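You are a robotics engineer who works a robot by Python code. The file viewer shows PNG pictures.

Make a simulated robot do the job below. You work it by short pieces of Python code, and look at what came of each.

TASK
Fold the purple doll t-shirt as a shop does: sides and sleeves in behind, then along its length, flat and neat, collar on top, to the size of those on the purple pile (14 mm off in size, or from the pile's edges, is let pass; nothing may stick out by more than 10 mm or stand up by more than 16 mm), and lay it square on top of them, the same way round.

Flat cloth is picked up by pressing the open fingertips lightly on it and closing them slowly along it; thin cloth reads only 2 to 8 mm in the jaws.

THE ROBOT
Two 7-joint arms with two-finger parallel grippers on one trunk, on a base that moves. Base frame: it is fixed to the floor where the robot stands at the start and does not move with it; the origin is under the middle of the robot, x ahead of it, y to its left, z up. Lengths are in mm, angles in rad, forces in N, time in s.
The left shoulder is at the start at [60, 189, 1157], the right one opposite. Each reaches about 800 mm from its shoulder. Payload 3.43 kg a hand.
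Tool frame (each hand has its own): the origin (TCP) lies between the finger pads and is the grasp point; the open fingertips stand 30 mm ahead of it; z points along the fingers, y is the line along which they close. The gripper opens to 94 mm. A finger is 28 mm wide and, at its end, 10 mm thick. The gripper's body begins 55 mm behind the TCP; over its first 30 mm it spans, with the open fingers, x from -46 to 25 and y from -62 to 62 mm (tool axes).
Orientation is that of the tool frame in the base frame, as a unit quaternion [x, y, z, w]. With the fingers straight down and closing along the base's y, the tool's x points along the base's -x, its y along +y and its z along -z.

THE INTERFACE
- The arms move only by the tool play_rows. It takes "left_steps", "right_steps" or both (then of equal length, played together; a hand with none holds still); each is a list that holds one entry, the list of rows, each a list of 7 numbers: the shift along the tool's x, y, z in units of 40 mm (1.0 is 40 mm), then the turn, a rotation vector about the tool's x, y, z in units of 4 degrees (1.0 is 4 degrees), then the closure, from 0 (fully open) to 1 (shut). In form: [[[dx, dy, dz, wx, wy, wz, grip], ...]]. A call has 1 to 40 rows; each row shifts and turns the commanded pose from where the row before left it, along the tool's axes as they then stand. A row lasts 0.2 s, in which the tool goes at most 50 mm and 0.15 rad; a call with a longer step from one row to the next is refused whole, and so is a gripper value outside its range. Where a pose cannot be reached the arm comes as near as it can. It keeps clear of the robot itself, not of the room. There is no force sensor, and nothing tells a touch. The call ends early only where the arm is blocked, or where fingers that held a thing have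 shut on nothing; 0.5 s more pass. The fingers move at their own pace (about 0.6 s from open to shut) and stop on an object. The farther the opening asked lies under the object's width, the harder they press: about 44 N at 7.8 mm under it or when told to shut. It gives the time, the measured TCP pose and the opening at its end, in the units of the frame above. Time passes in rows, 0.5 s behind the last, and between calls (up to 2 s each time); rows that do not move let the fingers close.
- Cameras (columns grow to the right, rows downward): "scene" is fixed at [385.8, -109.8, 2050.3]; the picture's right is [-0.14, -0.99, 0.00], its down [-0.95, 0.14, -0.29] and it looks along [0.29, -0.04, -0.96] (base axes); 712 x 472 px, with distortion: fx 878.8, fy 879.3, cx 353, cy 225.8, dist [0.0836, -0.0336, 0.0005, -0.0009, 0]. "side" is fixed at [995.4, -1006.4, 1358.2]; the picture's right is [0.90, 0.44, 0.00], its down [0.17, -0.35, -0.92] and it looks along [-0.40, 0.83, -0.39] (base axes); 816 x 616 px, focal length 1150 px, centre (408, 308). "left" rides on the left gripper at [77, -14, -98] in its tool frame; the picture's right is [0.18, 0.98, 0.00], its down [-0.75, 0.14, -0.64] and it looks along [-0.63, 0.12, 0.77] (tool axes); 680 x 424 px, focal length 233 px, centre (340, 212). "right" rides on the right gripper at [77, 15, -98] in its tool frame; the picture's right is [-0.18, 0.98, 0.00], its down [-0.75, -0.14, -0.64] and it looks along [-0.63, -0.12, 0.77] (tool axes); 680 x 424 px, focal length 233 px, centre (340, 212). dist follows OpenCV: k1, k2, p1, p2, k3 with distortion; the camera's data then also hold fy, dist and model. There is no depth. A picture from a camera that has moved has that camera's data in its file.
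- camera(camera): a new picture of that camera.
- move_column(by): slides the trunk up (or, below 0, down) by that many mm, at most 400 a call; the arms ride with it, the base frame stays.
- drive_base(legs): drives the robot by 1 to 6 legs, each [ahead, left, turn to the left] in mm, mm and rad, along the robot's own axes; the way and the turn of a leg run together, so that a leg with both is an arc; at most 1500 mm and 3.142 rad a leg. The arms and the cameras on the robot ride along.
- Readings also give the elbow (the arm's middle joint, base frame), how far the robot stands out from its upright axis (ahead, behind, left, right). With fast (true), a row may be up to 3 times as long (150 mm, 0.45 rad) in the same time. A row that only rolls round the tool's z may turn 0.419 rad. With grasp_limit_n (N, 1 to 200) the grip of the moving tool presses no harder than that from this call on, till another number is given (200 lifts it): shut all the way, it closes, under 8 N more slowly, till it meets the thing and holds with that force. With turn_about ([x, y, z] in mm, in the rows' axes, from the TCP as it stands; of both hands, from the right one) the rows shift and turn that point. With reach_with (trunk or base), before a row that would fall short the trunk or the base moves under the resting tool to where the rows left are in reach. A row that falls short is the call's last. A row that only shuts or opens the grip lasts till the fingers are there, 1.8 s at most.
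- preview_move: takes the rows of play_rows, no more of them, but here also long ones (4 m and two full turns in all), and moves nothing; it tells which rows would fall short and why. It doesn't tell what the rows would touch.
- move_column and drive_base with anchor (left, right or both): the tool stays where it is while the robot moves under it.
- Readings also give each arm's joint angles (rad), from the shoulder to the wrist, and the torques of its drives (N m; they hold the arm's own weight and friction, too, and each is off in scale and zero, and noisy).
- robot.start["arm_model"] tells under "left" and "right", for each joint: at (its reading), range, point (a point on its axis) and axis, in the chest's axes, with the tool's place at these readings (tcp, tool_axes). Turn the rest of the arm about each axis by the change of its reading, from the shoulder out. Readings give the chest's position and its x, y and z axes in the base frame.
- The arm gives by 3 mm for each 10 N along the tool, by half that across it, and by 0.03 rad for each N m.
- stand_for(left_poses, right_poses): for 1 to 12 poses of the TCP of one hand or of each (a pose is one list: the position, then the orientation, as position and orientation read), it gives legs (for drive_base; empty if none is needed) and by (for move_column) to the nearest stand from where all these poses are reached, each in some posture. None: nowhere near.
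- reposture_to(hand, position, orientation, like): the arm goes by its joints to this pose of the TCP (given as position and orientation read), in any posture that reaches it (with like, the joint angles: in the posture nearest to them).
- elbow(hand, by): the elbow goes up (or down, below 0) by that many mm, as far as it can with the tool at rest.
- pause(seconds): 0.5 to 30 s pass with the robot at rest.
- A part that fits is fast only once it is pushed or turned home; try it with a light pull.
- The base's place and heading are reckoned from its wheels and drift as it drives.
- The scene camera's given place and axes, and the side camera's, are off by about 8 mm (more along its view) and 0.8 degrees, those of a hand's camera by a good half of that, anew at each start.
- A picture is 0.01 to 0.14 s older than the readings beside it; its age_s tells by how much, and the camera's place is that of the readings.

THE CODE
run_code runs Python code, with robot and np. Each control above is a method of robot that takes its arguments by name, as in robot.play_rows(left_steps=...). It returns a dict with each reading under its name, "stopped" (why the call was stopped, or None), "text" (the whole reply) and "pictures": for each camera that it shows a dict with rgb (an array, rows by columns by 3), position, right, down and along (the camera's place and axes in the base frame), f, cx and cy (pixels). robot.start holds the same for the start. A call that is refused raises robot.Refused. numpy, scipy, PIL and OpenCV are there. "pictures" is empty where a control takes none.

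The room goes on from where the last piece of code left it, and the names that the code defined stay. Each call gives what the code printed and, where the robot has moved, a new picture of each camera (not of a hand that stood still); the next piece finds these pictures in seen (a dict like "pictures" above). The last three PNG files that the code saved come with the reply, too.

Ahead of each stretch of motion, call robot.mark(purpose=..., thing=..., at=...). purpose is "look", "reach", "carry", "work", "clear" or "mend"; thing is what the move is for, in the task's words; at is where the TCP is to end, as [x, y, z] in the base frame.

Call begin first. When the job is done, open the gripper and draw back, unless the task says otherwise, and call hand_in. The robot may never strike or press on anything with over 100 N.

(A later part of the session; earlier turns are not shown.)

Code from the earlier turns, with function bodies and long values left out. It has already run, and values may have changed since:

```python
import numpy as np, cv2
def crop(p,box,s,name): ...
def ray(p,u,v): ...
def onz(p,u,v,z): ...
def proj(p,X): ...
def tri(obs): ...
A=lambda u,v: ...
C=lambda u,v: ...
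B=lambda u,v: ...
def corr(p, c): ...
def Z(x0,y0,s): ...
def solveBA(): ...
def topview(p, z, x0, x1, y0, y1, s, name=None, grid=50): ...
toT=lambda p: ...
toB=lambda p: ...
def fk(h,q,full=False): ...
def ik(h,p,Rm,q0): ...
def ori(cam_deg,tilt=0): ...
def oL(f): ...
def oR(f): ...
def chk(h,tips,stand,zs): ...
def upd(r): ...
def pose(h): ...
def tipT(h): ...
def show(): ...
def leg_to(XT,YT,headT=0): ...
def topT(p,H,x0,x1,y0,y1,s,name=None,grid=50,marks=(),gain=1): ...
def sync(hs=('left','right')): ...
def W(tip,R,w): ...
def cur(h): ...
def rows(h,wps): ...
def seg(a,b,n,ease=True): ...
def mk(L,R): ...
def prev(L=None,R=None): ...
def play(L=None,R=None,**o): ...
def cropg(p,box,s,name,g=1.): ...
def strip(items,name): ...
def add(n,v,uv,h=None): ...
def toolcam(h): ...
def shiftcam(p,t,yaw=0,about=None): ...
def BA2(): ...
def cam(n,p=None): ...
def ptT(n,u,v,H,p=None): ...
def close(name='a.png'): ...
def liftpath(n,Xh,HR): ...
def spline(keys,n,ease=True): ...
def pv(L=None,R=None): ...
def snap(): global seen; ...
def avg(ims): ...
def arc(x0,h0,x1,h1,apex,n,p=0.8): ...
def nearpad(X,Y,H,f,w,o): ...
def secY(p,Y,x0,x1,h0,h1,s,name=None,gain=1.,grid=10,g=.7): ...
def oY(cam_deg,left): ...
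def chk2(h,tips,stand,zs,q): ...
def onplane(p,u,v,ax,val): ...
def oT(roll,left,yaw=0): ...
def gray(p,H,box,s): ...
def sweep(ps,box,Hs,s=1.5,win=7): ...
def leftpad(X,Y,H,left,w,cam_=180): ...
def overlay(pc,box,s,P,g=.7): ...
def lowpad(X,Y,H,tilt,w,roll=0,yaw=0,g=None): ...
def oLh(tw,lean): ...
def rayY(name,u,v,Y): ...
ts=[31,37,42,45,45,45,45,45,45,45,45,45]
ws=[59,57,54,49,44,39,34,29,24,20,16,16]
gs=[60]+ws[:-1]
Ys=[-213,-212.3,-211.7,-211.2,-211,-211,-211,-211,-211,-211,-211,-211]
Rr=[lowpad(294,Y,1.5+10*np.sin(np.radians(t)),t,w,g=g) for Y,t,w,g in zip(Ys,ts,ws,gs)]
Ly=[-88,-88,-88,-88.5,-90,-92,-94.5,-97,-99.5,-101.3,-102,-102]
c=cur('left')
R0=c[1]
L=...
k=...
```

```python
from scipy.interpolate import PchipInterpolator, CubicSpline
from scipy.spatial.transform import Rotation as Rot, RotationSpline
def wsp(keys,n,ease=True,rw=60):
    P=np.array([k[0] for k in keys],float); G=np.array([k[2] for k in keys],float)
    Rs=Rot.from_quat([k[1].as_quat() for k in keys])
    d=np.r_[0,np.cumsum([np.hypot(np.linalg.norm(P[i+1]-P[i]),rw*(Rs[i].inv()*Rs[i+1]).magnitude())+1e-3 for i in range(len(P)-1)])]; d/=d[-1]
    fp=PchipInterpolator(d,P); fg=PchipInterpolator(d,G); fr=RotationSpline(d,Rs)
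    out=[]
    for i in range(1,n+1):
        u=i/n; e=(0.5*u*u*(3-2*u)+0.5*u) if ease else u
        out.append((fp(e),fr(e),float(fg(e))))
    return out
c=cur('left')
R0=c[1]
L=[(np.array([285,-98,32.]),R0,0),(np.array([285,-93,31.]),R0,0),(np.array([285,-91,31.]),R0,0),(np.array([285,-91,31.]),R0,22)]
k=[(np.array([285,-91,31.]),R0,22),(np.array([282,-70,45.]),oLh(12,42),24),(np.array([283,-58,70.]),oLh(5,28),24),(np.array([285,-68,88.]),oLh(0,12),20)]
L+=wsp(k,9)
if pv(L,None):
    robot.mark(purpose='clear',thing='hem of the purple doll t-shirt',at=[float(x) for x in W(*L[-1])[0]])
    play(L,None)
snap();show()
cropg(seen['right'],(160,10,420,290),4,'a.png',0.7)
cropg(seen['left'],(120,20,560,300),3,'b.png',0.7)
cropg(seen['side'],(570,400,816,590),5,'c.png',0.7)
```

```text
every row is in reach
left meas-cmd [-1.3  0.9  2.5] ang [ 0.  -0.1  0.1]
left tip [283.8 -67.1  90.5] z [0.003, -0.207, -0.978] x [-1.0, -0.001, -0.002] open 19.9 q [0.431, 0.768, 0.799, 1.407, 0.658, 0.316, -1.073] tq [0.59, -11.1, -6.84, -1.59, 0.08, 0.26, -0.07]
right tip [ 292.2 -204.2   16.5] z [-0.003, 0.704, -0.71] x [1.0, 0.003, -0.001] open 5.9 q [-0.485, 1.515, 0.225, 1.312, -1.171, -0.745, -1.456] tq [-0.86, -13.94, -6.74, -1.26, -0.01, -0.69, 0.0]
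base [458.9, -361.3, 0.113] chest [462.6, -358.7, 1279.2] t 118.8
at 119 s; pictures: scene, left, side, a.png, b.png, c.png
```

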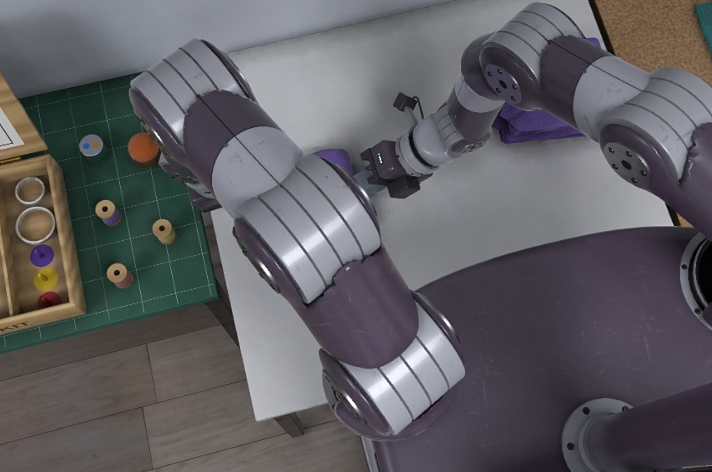

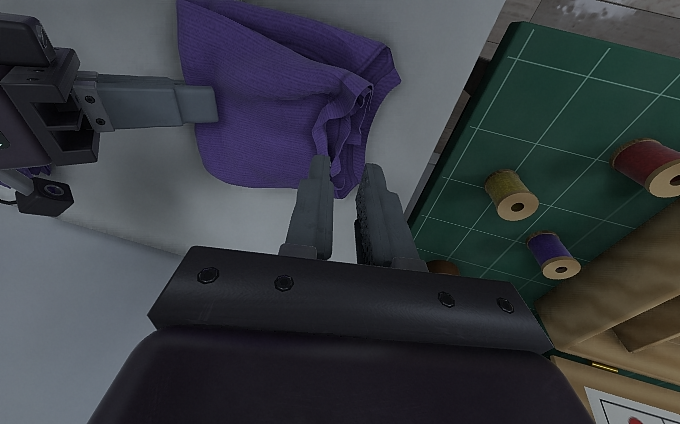

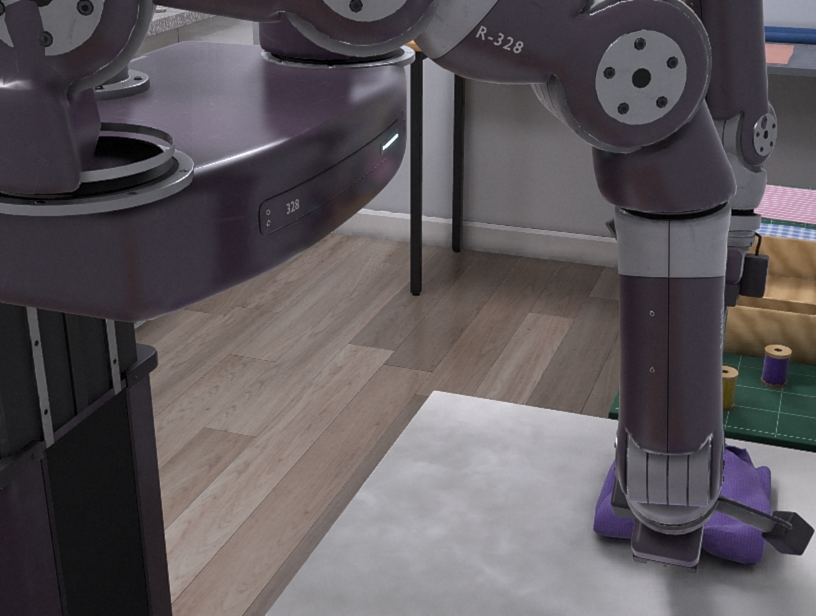

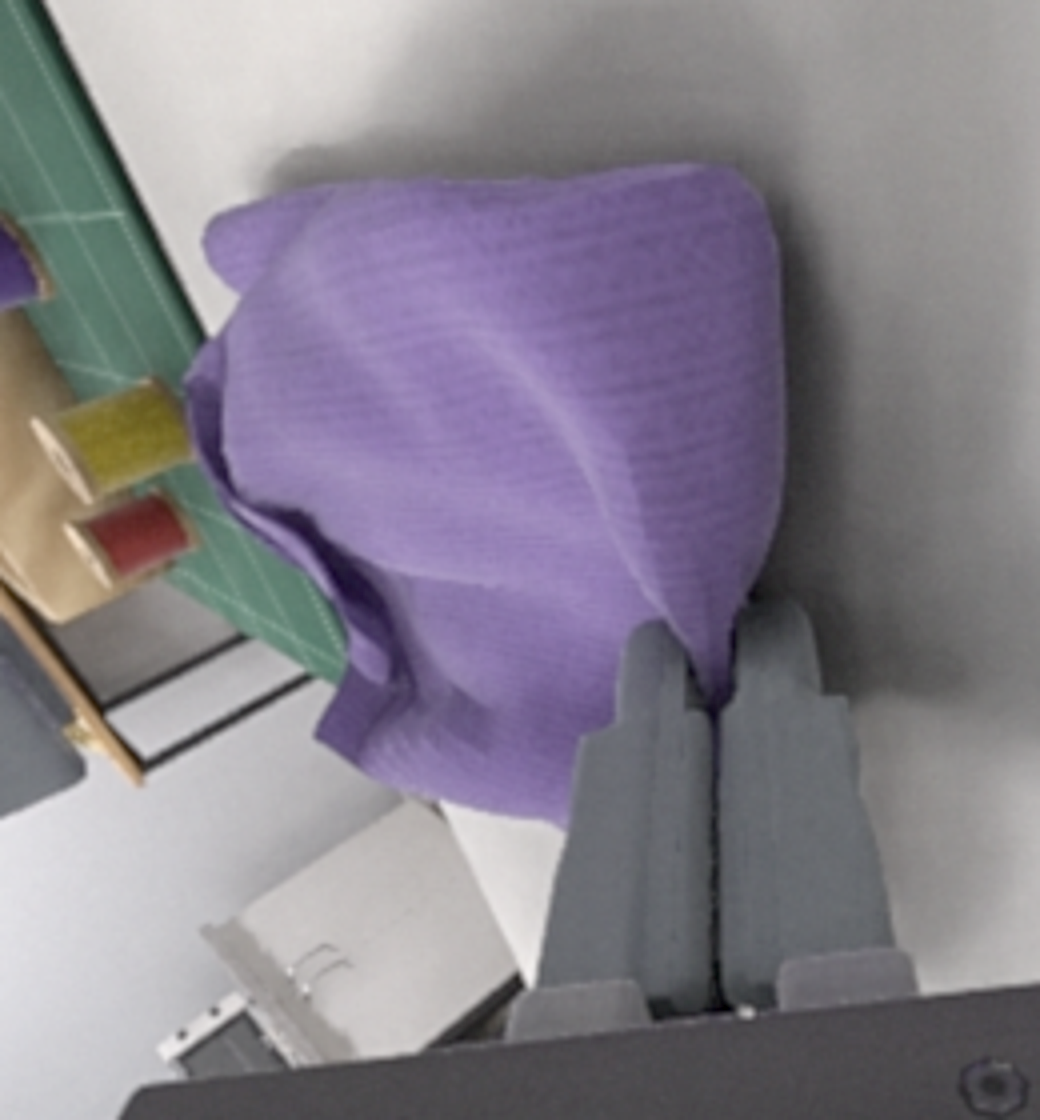

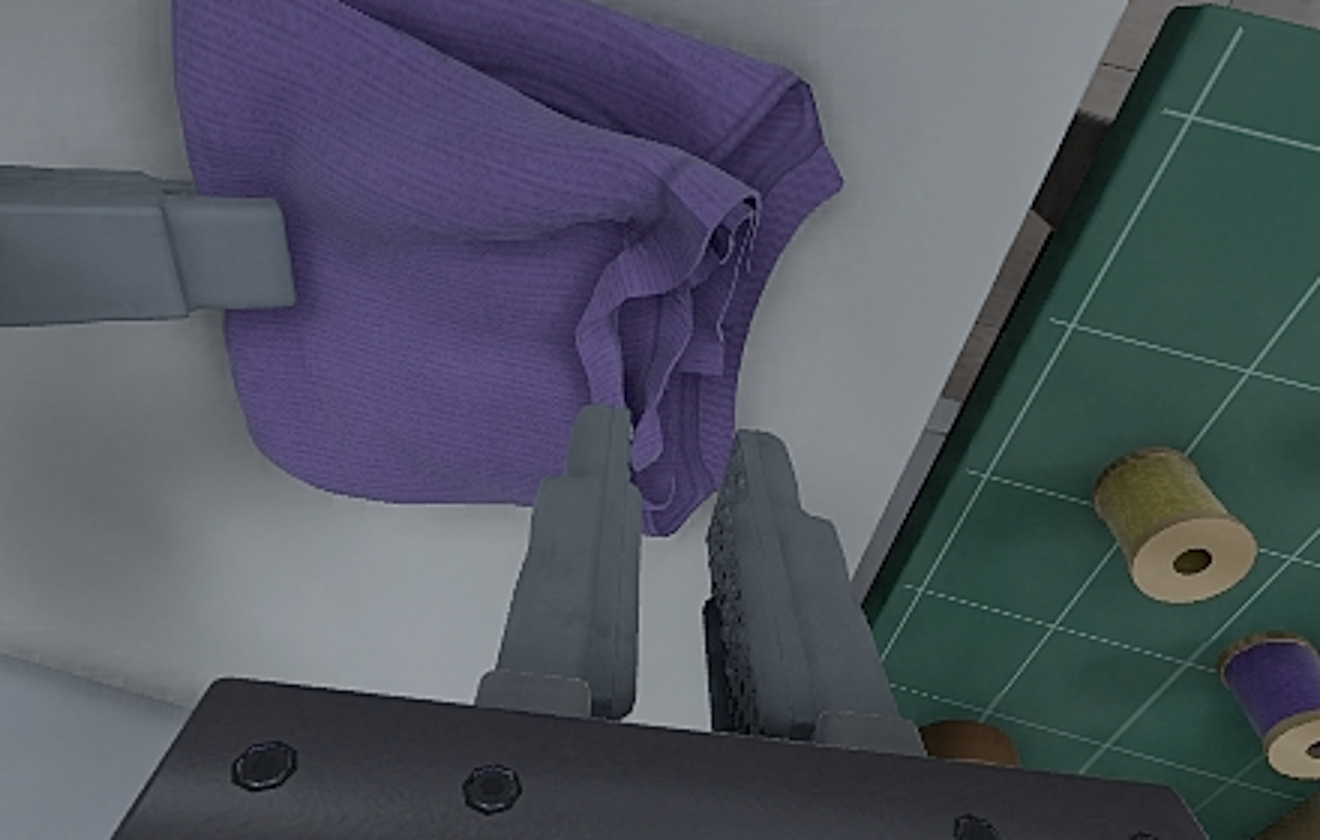

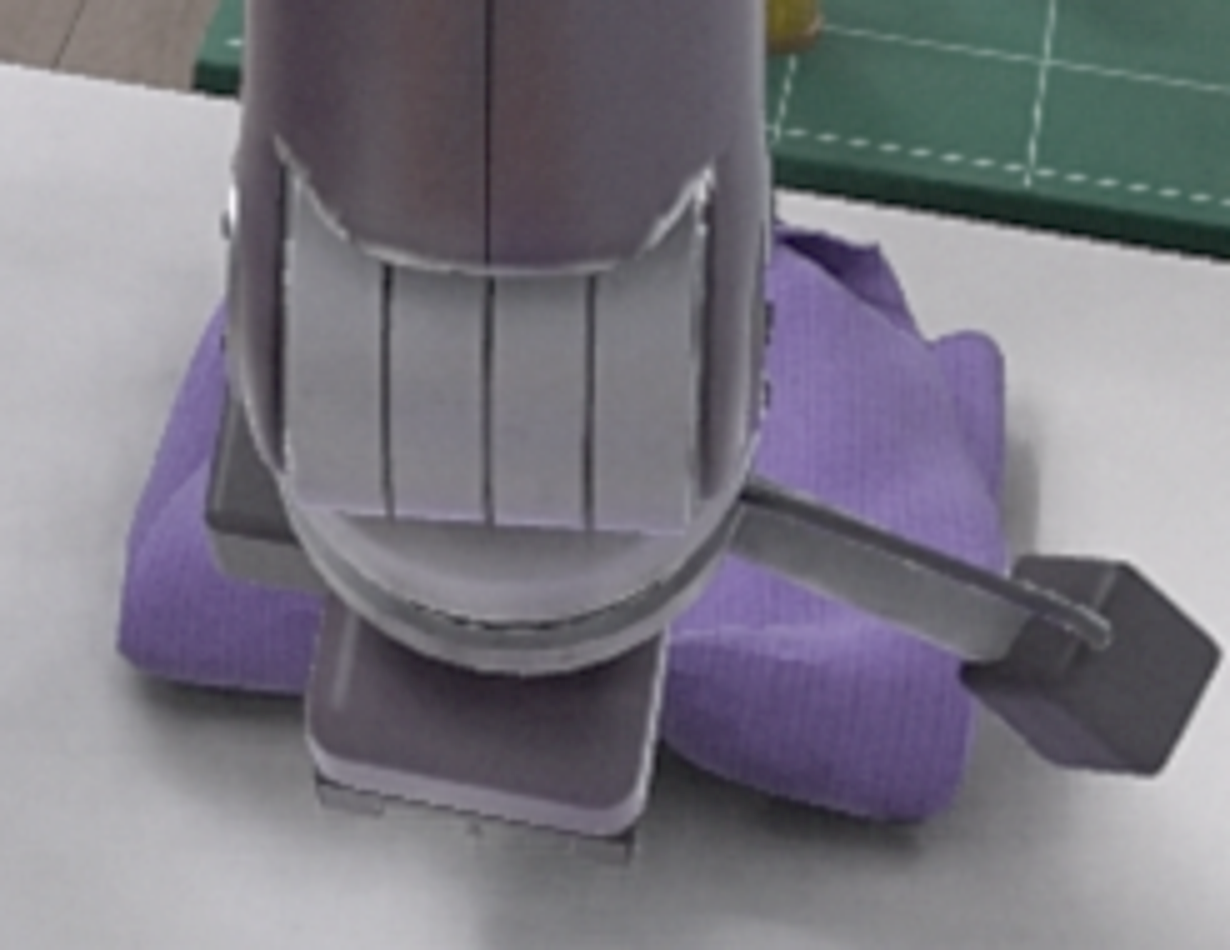

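```python
P1={k:dict(v) for k,v in seen.items()}
cropg(seen['left'],(280,35,420,205),7,'a.png',0.55)
cropg(seen['right'],(195,40,305,230),6,'b.png',0.7)
topT(cam('left'),30,190,390,-240,-20,5,'c.png',grid=20,gain=1.8)
print(toT(cam('left')['position'])-[0,0,777],toT(cam('right')['position'])-[0,0,777])
```

```text
[207.5 -57.7 216.2] [ 371.8 -304.4   99.2]
at 119 s; pictures: a.png, b.png, c.png
```

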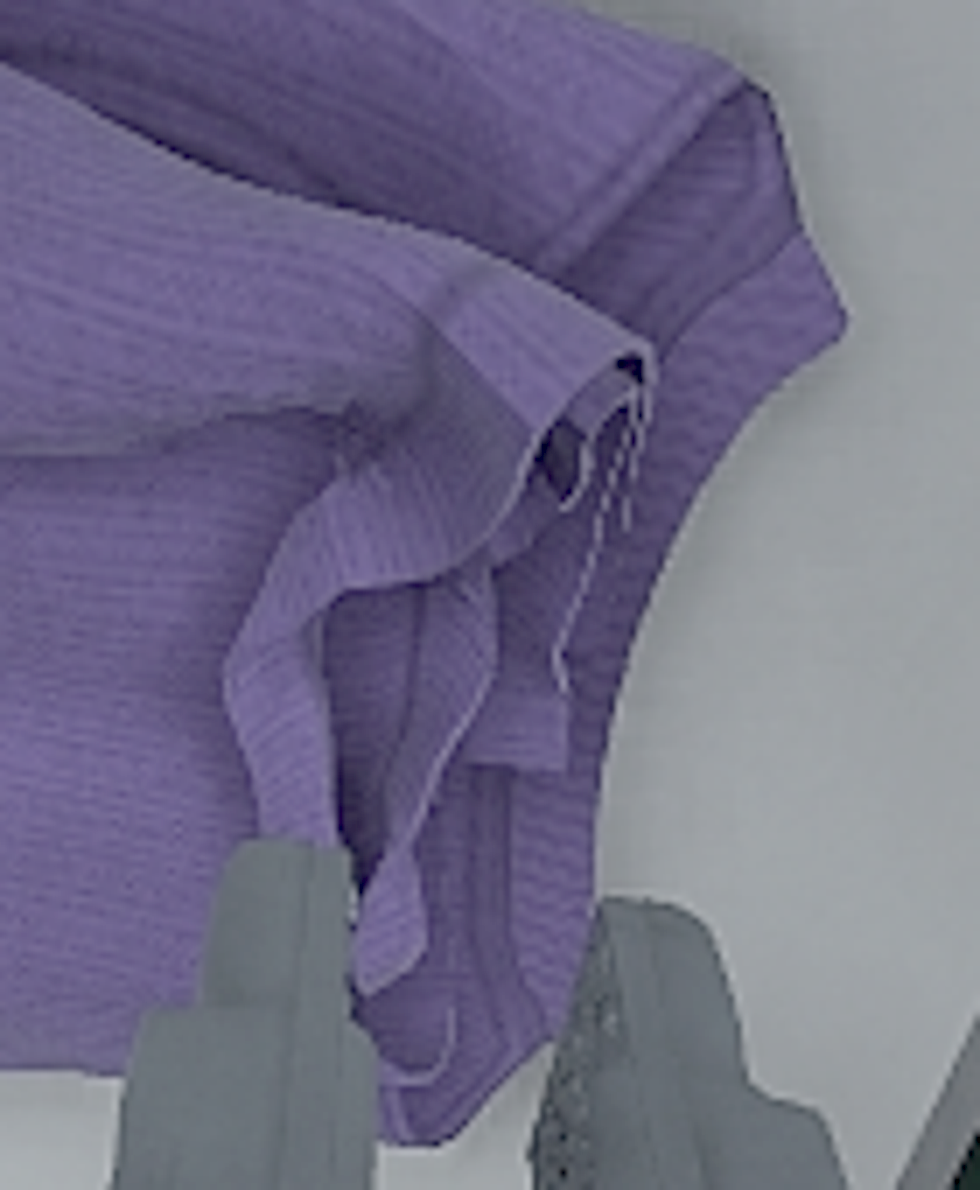

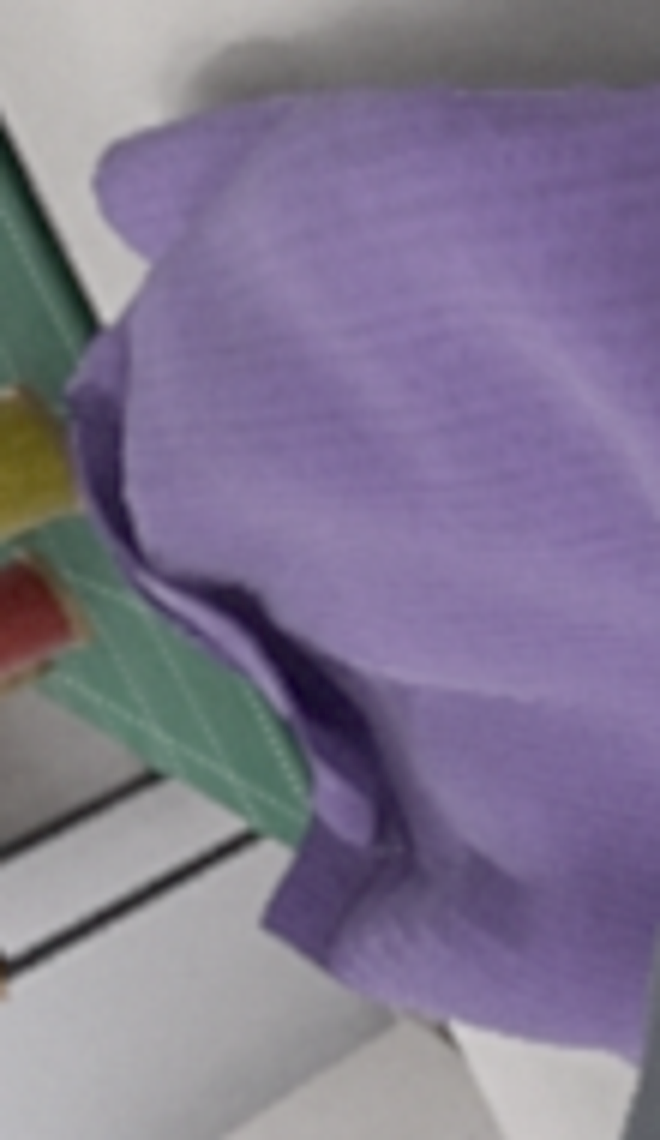

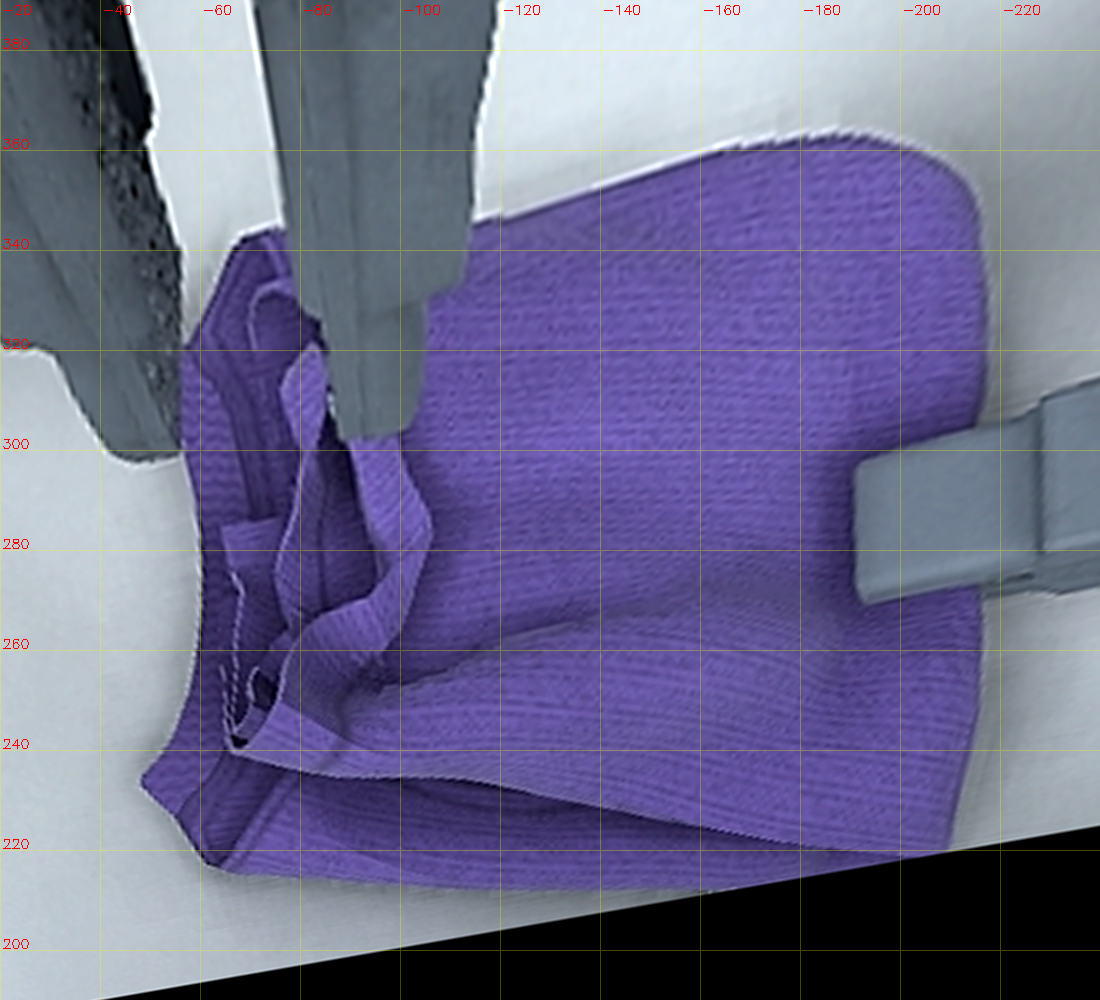

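```python
zl=Z(280,35,7); zr=Z(195,40,6)
cl=cam('left');cr=cam('right')
pairs=[((535,430),(262,925)),((650,350),(262,925)),((435,325),(330,970)),((225,680),(370,830)),((330,600),(310,790)),((365,995),(68,390)),((425,945),(68,390)),((420,380),(410,860)),((350,470),(375,845))]
for a,b in pairs:
    print(a,b,tri([(cl,*zl(*a)),(cr,*zr(*b))]))
import inspect
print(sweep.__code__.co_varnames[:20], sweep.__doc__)
```

```text
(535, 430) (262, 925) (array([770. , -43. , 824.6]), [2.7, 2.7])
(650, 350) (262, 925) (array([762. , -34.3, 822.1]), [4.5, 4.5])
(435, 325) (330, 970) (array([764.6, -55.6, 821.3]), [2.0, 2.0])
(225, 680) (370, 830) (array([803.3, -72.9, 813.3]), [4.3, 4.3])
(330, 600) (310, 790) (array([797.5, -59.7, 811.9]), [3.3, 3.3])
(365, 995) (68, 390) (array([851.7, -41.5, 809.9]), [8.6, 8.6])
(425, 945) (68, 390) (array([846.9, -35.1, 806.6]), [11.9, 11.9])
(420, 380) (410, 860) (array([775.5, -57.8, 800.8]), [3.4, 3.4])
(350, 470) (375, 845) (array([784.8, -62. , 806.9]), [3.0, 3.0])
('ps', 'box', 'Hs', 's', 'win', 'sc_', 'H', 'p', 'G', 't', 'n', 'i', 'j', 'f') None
at 119 s; pictures: none, as the robot has not moved
```

```python
def triT(obs):
    p,e=tri(obs); q=toT(p)-[0,0,777]; return np.round(q,1),e
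for a,b in pairs: print(a,b,triT([(cl,*zl(*a)),(cr,*zr(*b))]))
def rayH(c,u,v,H):
    # point on the pixel's ray at height H (table frame)
    d=np.array(c['along'])+(u-c['cx'])/c['f']*np.array(c['right'])+(v-c['cy'])/c['f']*np.array(c['down'])
    o=np.array(c['position']); s=(777+H-o[2])/d[2]; return toT(o+s*d)-[0,0,777]
for nm,pt in dict(nearcorner=(650,350),ridge1=(460,240),ridge2=(250,185),ridge3=(0,60),flapcorner=(565,770),farloop=(420,1080),curl=(225,680),valley=(340,420),tipN=(848,322),tipF=(550,1040)).items():
    print(nm,[np.round(rayH(cl,*zl(*pt),H)[:2],1).tolist() for H in (5,15,25,35,45)])
for pt in [(68,390),(130,320),(150,260),(220,180),(310,100),(95,180),(125,480),(140,565),(260,595),(400,680),(640,1060),(480,1025)]:
    print(pt,[np.round(rayH(cr,*zr(*pt),H)[:2],1).tolist() for H in (15,25,35,45)])
```

```text
(535, 430) (262, 925) (array([248.1, -73.1,  47.6]), [2.7, 2.7])
(650, 350) (262, 925) (array([241.2, -63.5,  45.1]), [4.5, 4.5])
(435, 325) (330, 970) (array([241.4, -85. ,  44.3]), [2.0, 2.0])
(225, 680) (370, 830) (array([ 277.9, -106.4,   36.3]), [4.3, 4.3])
(330, 600) (310, 790) (array([273.6, -92.7,  34.9]), [3.3, 3.3])
(365, 995) (68, 390) (array([329.5, -80.5,  32.9]), [8.6, 8.6])
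(425, 945) (68, 390) (array([325.4, -73.6,  29.6]), [11.9, 11.9])
(420, 380) (410, 860) (array([252. , -88.4,  23.8]), [3.4, 3.4])
(350, 470) (375, 845) (array([260.8, -93.6,  29.9]), [3.0, 3.0])
nearcorner [[244.1, -67.5], [242.4, -67.0], [240.6, -66.6], [238.9, -66.1], [237.2, -65.6]]
ridge1 [[238.1, -91.3], [236.7, -89.7], [235.2, -88.1], [233.8, -86.5], [232.4, -84.9]]
ridge2 [[238.0, -116.0], [236.5, -113.3], [235.1, -110.5], [233.6, -107.8], [232.2, -105.0]]
ridge3 [[232.2, -145.9], [231.0, -141.7], [229.8, -137.6], [228.7, -133.4], [227.5, -129.2]]
flapcorner [[294.9, -65.0], [290.7, -64.7], [286.6, -64.3], [282.5, -64.0], [278.3, -63.7]]
farloop [[349.1, -75.0], [342.4, -74.2], [335.7, -73.3], [329.0, -72.5], [322.3, -71.7]]
curl [[294.9, -112.7], [290.8, -110.1], [286.6, -107.5], [282.5, -104.9], [278.4, -102.3]]
valley [[259.6, -102.0], [257.1, -99.9], [254.7, -97.8], [252.2, -95.7], [249.7, -93.6]]
tipN [[236.6, -46.9], [235.3, -47.4], [233.9, -47.9], [232.5, -48.4], [231.1, -48.9]]
tipF [[336.0, -57.2], [329.9, -57.2], [323.8, -57.3], [317.7, -57.3], [311.7, -57.3]]
(68, 390) [[324.3, 2.0], [330.0, -34.4], [335.6, -70.7], [341.2, -107.1]]
(130, 320) [[338.1, -47.4], [342.1, -77.9], [346.1, -108.4], [350.1, -139.0]]
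(150, 260) [[346.8, -67.1], [349.8, -95.2], [352.8, -123.4], [355.7, -151.6]]
(220, 180) [[356.2, -102.1], [358.1, -126.1], [359.9, -150.2], [361.8, -174.2]]
(310, 100) [[363.1, -133.3], [364.2, -153.7], [365.2, -174.0], [366.2, -194.3]]
(95, 180) [[357.1, -60.0], [358.8, -89.1], [360.6, -118.1], [362.3, -147.1]]
(125, 480) [[308.5, -4.4], [316.0, -40.0], [323.5, -75.6], [331.0, -111.2]]
(140, 565) [[289.0, 14.2], [298.8, -23.6], [308.7, -61.5], [318.5, -99.3]]
(260, 595) [[292.8, -47.1], [302.2, -77.6], [311.6, -108.2], [320.9, -138.7]]
(400, 680) [[286.0, -92.0], [296.2, -117.3], [306.4, -142.5], [316.6, -167.7]]
(640, 1060) [[220.2, -125.5], [238.2, -146.7], [256.2, -168.0], [274.2, -189.2]]
(480, 1025) [[196.5, -56.5], [217.3, -86.0], [238.2, -115.4], [259.0, -144.8]]
at 119 s; pictures: none, as the robot has not moved
```

```python
print(np.round(oL(0).as_matrix(),2),np.round(oL(15).as_matrix(),2),np.round(oR(0).as_matrix(),2),np.round(ori(180).as_matrix(),2),np.round(ori(90).as_matrix(),2),sep='\n')
for name,o in (('oL',oL(0)),('oR',oR(0))):
    k=[cur('left'),(np.array([288,-125,62.]),o,14),(np.array([288,-134,24.]),o,14)]
    L=wsp(k,16)
    L+=wsp([L[-1],(np.array([288,-105,21.]),o,16),(np.array([288,-85,17.]),o,20),(np.array([288,-72,15.]),o,24)],10)
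    print(name,pv(L,None))
```

```text
[[ 0.  1.  0.]
 [ 1.  0.  0.]
 [ 0.  0. -1.]]
[[ 0.   1.   0.3]
 [ 1.   0.   0. ]
 [ 0.   0.3 -1. ]]
[[ 0. -1.  0.]
 [-1.  0. -0.]
 [ 0.  0. -1.]]
[[-1.  0.  0.]
 [ 0.  1.  0.]
 [ 0.  0. -1.]]
[[ 0.  1.  0.]
 [ 1.  0.  0.]
 [ 0.  0. -1.]]
every row is in reach
oL True
every row is in reach
oR True
at 119 s; pictures: scene, side
```

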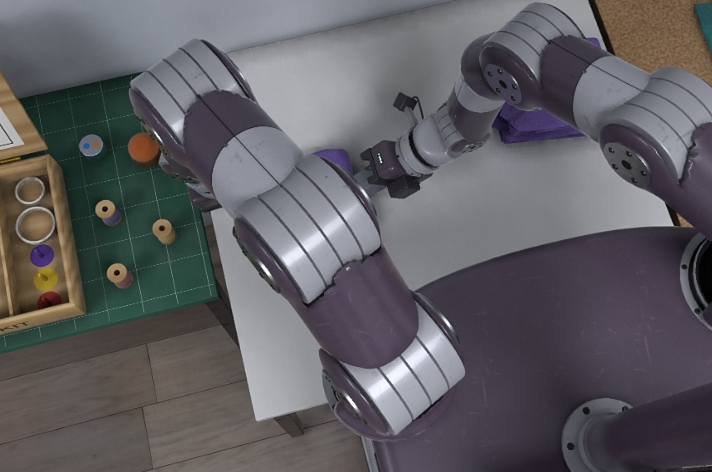

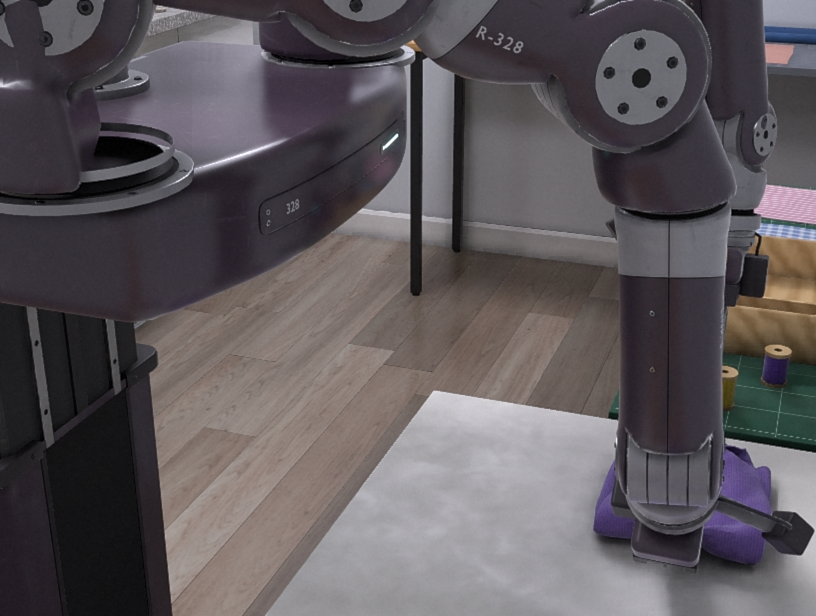

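```python
o=oL(0)
k=[cur('left'),(np.array([288,-122,66.]),ori(112),15),(np.array([288,-132,42.]),o,14),(np.array([288,-132,24.]),o,14)]
L=wsp(k,15)
if pv(L,None):
    robot.mark(purpose='reach',thing='hem of the purple doll t-shirt',at=[float(x) for x in W(*L[-1])[0]])
    play(L,None)
snap();show()
cropg(seen['right'],(160,10,420,290),4,'a.png',0.7)
cropg(seen['left'],(160,0,560,280),3,'b.png',0.6)
```

```text
every row is in reach
Traceback (most recent call last):
  File "code76", line 6, in <module>
    play(L,None)
    ~~~~^^^^^^^^
  File "code10", line 41, in play
    kw,ws=mk(L,R);r=upd(robot.play_rows(**kw,**o))
                        ~~~~~~~~~~~~~~~^^^^^^^^^^
Refused: row 7 steps farther than a row can; nothing moved
at 119 s; pictures: scene, side
```

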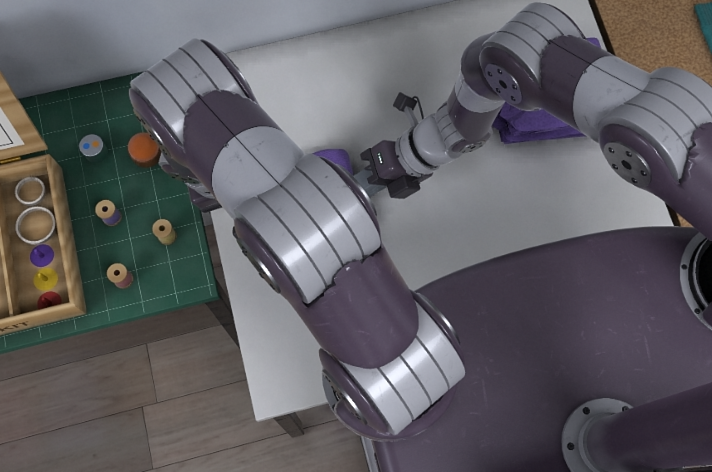

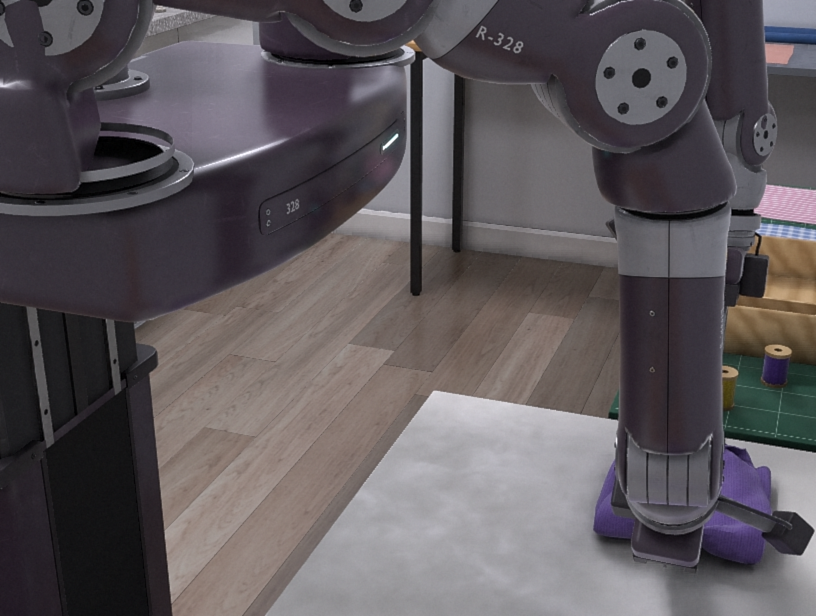

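```python
def wauto(keys,nmin=4,h=None,maxang=0.14,maxd=45,**kw):
    n=nmin
    while True:
        L=wsp(keys,n,**kw); A=[keys[0]]+L
        a=max((A[i][1].inv()*A[i+1][1]).magnitude() for i in range(n)); d=max(np.linalg.norm(A[i+1][0]-A[i][0]) for i in range(n))
        if a<maxang and d<maxd: return L
        n+=1
L=wauto(k,15); print(len(L))
if pv(L,None):
    robot.mark(purpose='reach',thing='hem of the purple doll t-shirt',at=[float(x) for x in W(*L[-1])[0]])
    play(L,None)
snap();show()
cropg(seen['right'],(160,10,420,290),4,'a.png',0.7)
cropg(seen['left'],(160,0,560,280),3,'b.png',0.6)
```

```text
18
every row is in reach
left meas-cmd [-1.4  1.2  1.9] ang [-0.2 -0.1  0.2]
left tip [ 286.6 -130.9   25.9] z [0.001, -0.004, -1.0] x [-0.004, 1.0, -0.004] open 14.0 q [0.105, 1.023, 0.661, 1.47, -0.138, -0.016, -1.538] tq [0.33, -12.09, -5.35, -0.62, -0.02, -0.09, -0.05]
right tip [ 292.2 -204.1   16.5] z [-0.003, 0.704, -0.71] x [1.0, 0.003, -0.001] open 5.9 q [-0.485, 1.515, 0.225, 1.312, -1.169, -0.745, -1.456] tq [-0.83, -13.68, -6.95, -1.33, -0.1, -0.67, 0.03]
base [458.9, -361.3, 0.113] chest [462.7, -358.6, 1279.2] t 122.8
at 123 s; pictures: scene, left, side, a.png, b.png
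```

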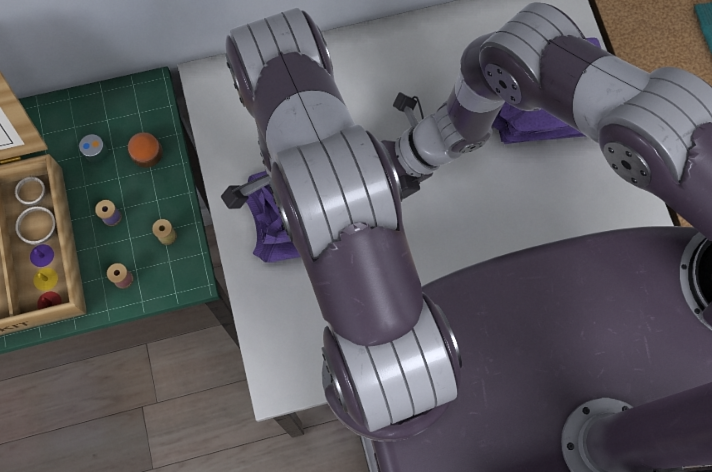

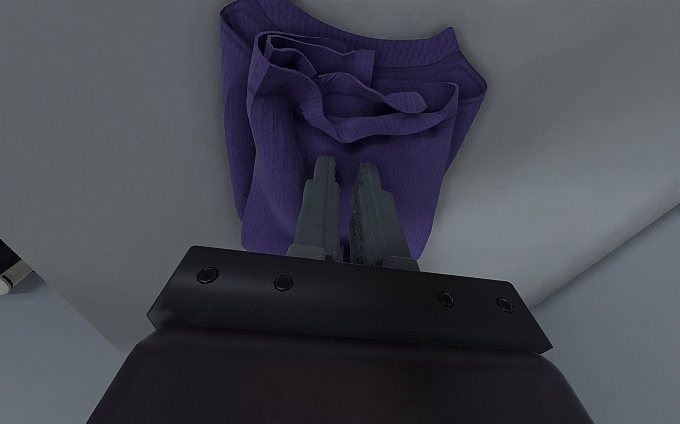

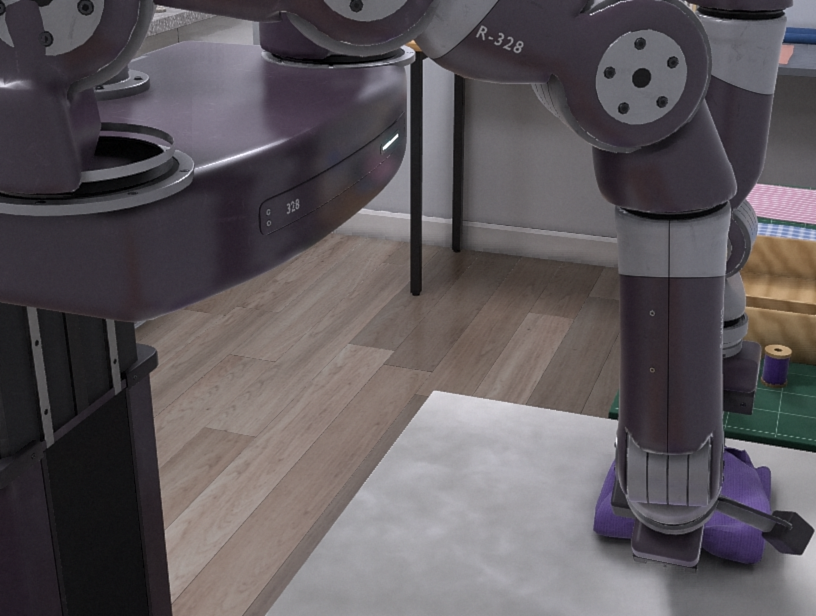

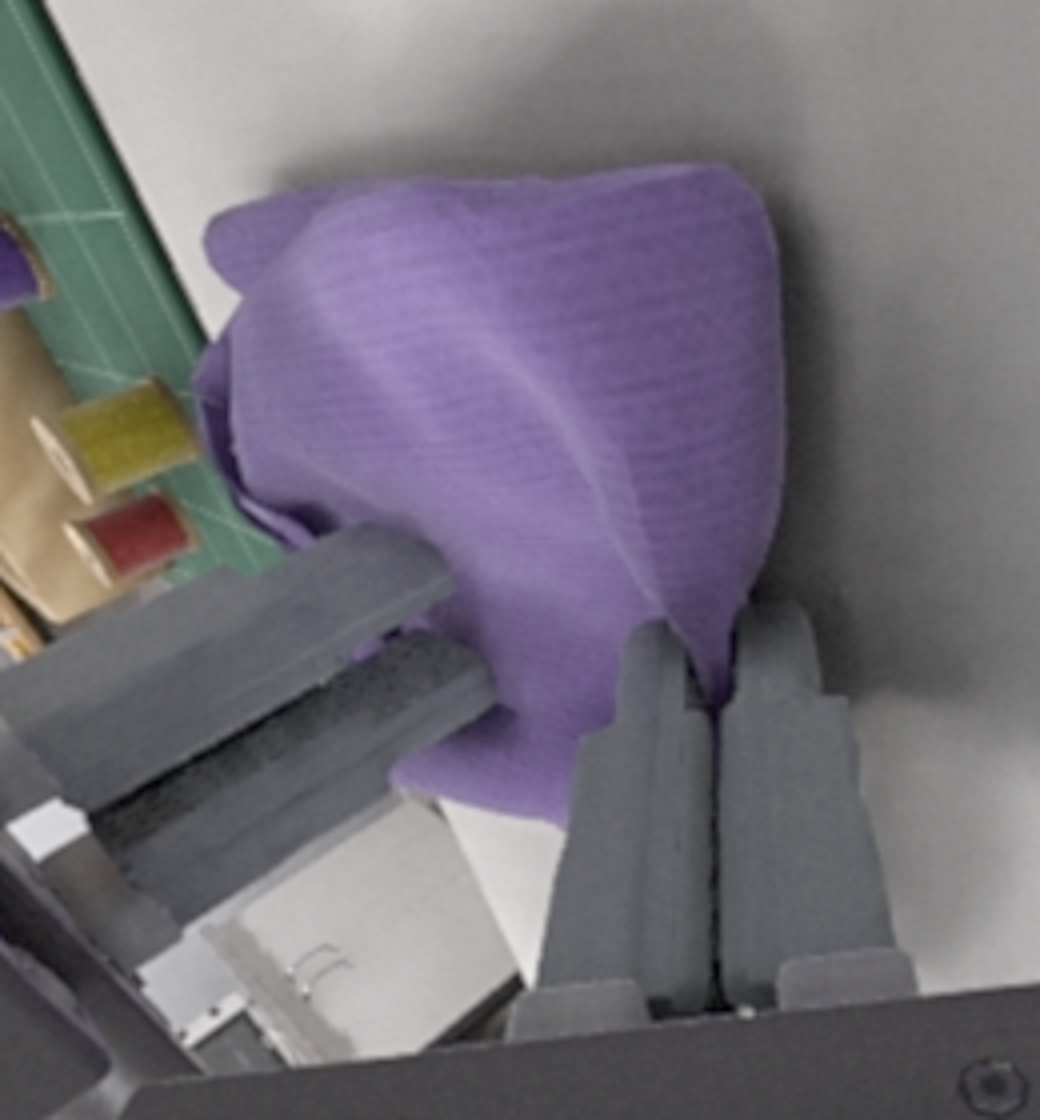

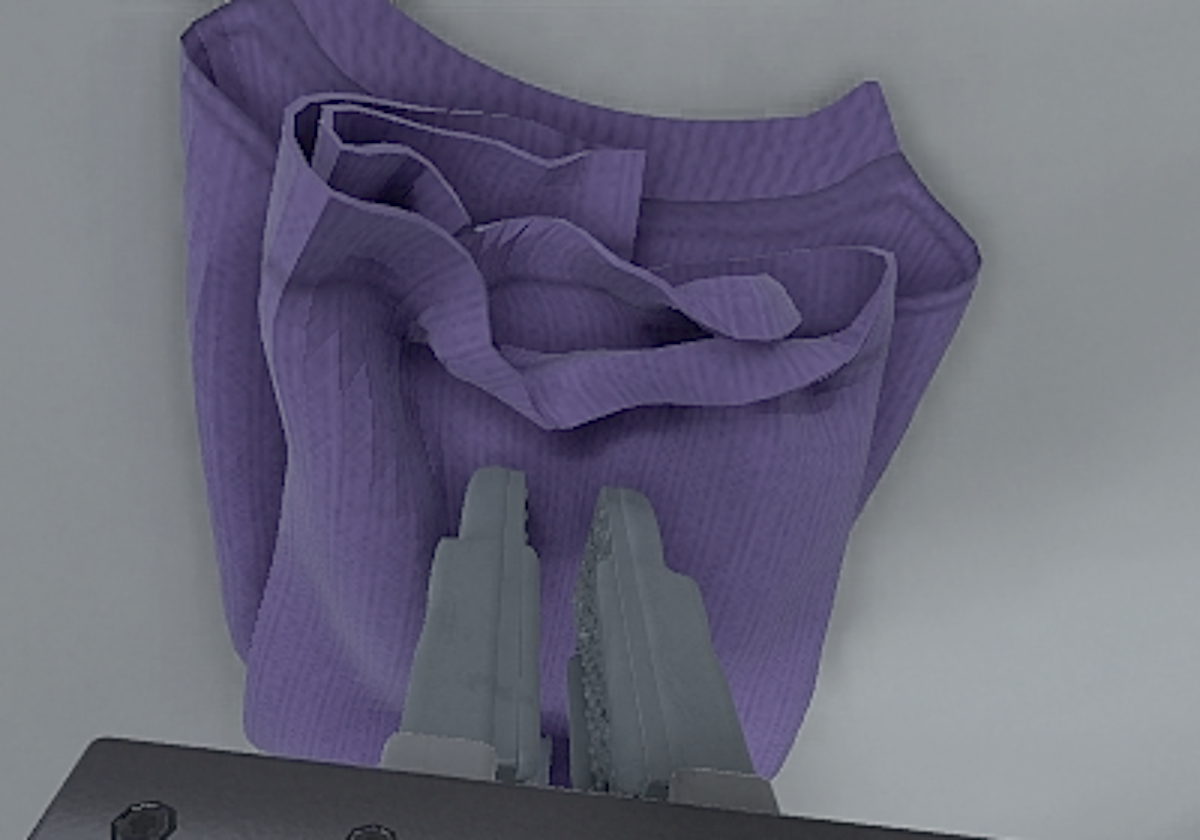

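```python
P2={k:dict(v) for k,v in seen.items()}
cropg(seen['left'],(235,10,495,170),5,'a.png',0.5)
c1=cam('left',P1['left']); c2=cam('left',P2['left'])
z1=Z(280,35,7); z2=Z(160,0,3)
for nm,a,b in [('flapcorner',(565,770),(645,152)),('curl',(225,680),(553,428)),('backfar',(365,995),(800,322)),('backfar2',(425,945),(770,277)),('neartop',(535,430),(333,195)),('nearcorner',(648,350),(300,98)),('tipF',(550,1040),(902,155)),('shoulderF',(420,1143),(980,255)),('shoulderN',(750,82),(182,40)),('farloop',(440,1075),(890,255)),('back1',(497,660),(560,220))]:
    print(nm,triT([(c1,*z1(*a)),(c2,*z2(*b))]))
print(rayH(c2,*z2(873,82),3),rayH(c2,*z2(873,82),6))
cropg(seen['scene'],(230,150,330,280),8,'b.png',0.7)
```

```text
flapcorner (array([289.1, -64.3,  18.8]), [0.3, 0.3])
curl (array([ 282.3, -104.5,   34.8]), [0.5, 0.5])
backfar (array([316.7, -80.5,  36.8]), [1.2, 1.2])
backfar2 (array([311.3, -75.6,  30.9]), [0.4, 0.4])
neartop (array([246.6, -74.6,  43.1]), [0.2, 0.2])
nearcorner (array([239.6, -66.2,  31. ]), [0.3, 0.3])
tipF (array([332.2, -57.2,  11.3]), [0.0, 0.0])
shoulderF (array([348.7, -69.5,  20.6]), [2.2, 2.2])
shoulderN (array([217.5, -63.9,  11.9]), [0.0, 0.0])
farloop (array([325.1, -69. ,  37.9]), [0.9, 0.9])
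back1 (array([277.9, -75.7,  18.8]), [0.2, 0.2])
[326.  -48.9   3. ] [324.8 -49.1   6. ]
at 123 s; pictures: a.png, b.png
```

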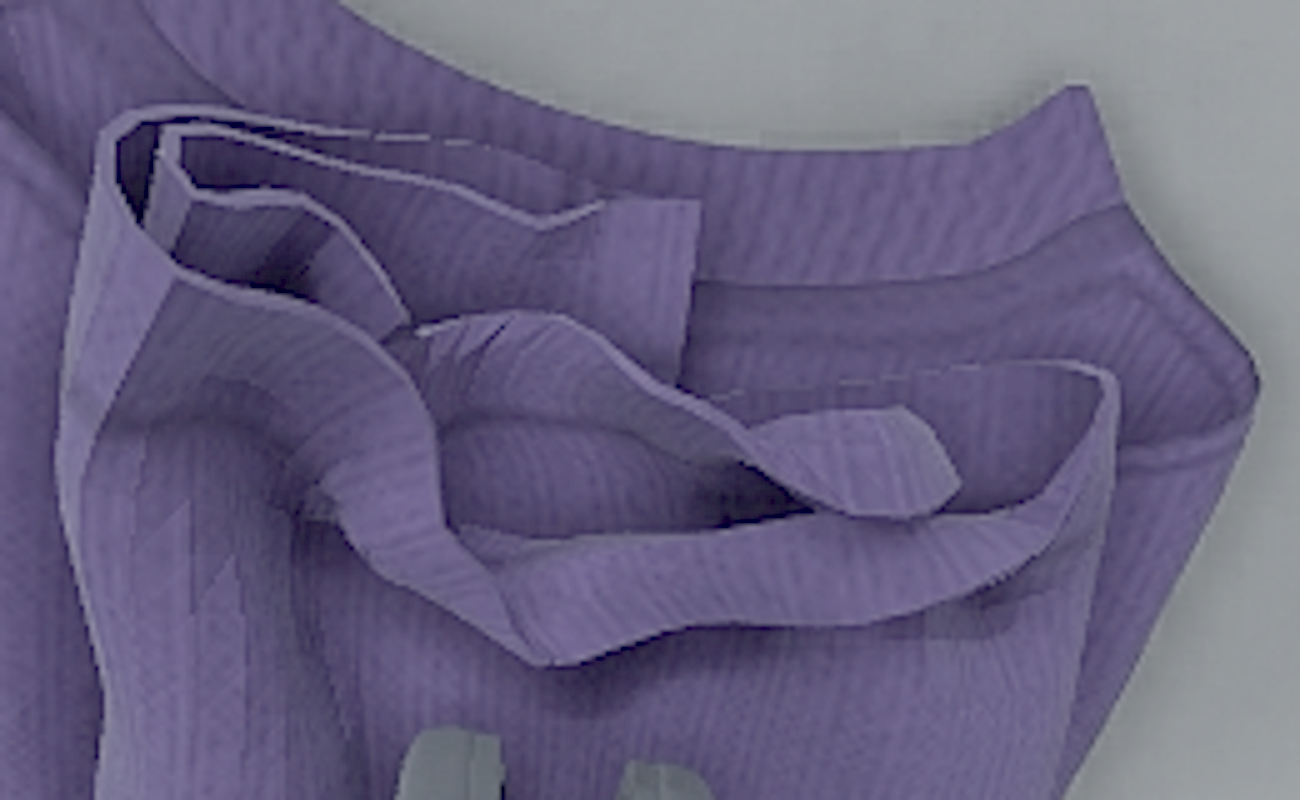

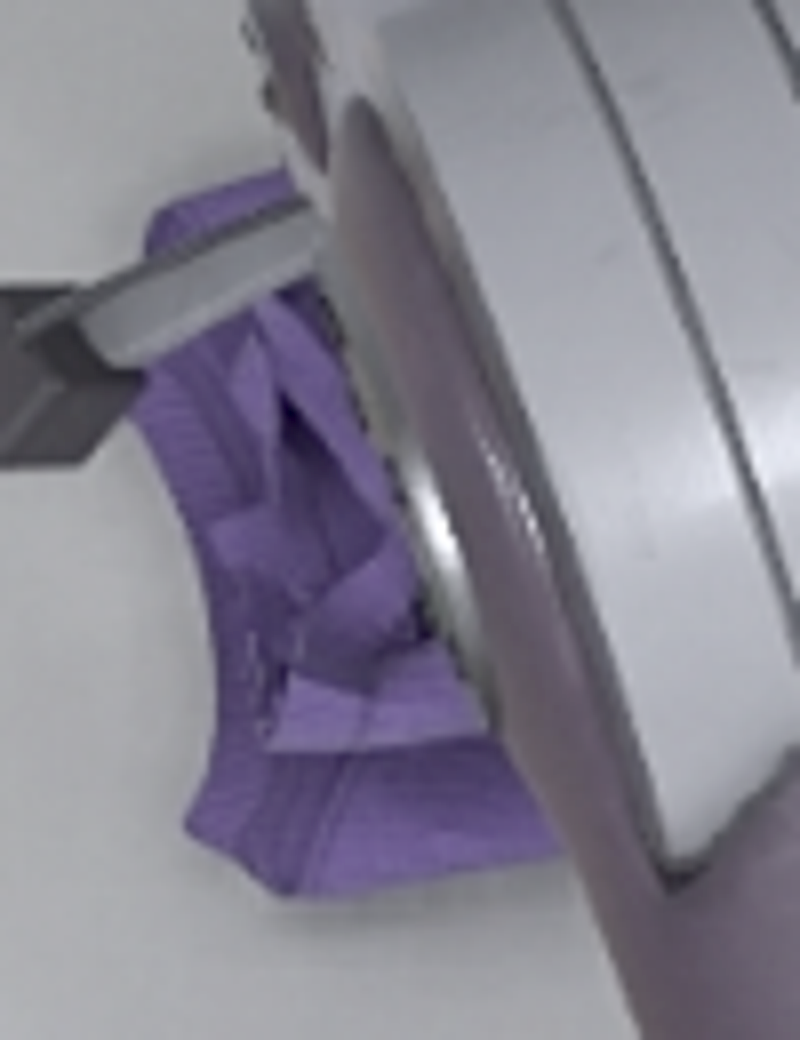

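```python
o=oL(0)
k=[cur('left'),(np.array([286,-118,22.]),o,14),(np.array([285,-100,20.5]),o,14),(np.array([285,-88,18.5]),o,18),(np.array([285,-79,17.]),o,24)]
L=wauto(k,11)
if pv(L,None):
    robot.mark(purpose='work',thing='smooth the hem of the purple doll t-shirt',at=[float(x) for x in W(*L[-1])[0]])
    play(L,None)
snap();show()
cropg(seen['right'],(160,10,420,290),4,'a.png',0.7)
cropg(seen['left'],(200,60,500,260),4,'b.png',0.55)
```

```text
every row is in reach
left meas-cmd [-1.9  1.2  1.7] ang [-0.1 -0.2  0.2]
left tip [283.3 -77.9  18.7] z [0.004, -0.002, -1.0] x [-0.004, 1.0, -0.002] open 24.1 q [0.265, 1.068, 0.625, 1.449, -0.227, -0.005, -1.611] tq [0.18, -12.61, -5.42, -0.88, 0.02, 0.06, -0.02]
right tip [ 292.1 -204.1   16.6] z [-0.003, 0.704, -0.71] x [1.0, 0.003, -0.001] open 5.9 q [-0.485, 1.515, 0.225, 1.312, -1.169, -0.745, -1.456] tq [-0.69, -13.43, -6.84, -1.12, -0.11, -0.7, 0.02]
base [458.9, -361.3, 0.113] chest [462.5, -358.4, 1279.2] t 125.5
at 126 s; pictures: scene, left, side, a.png, b.png
```

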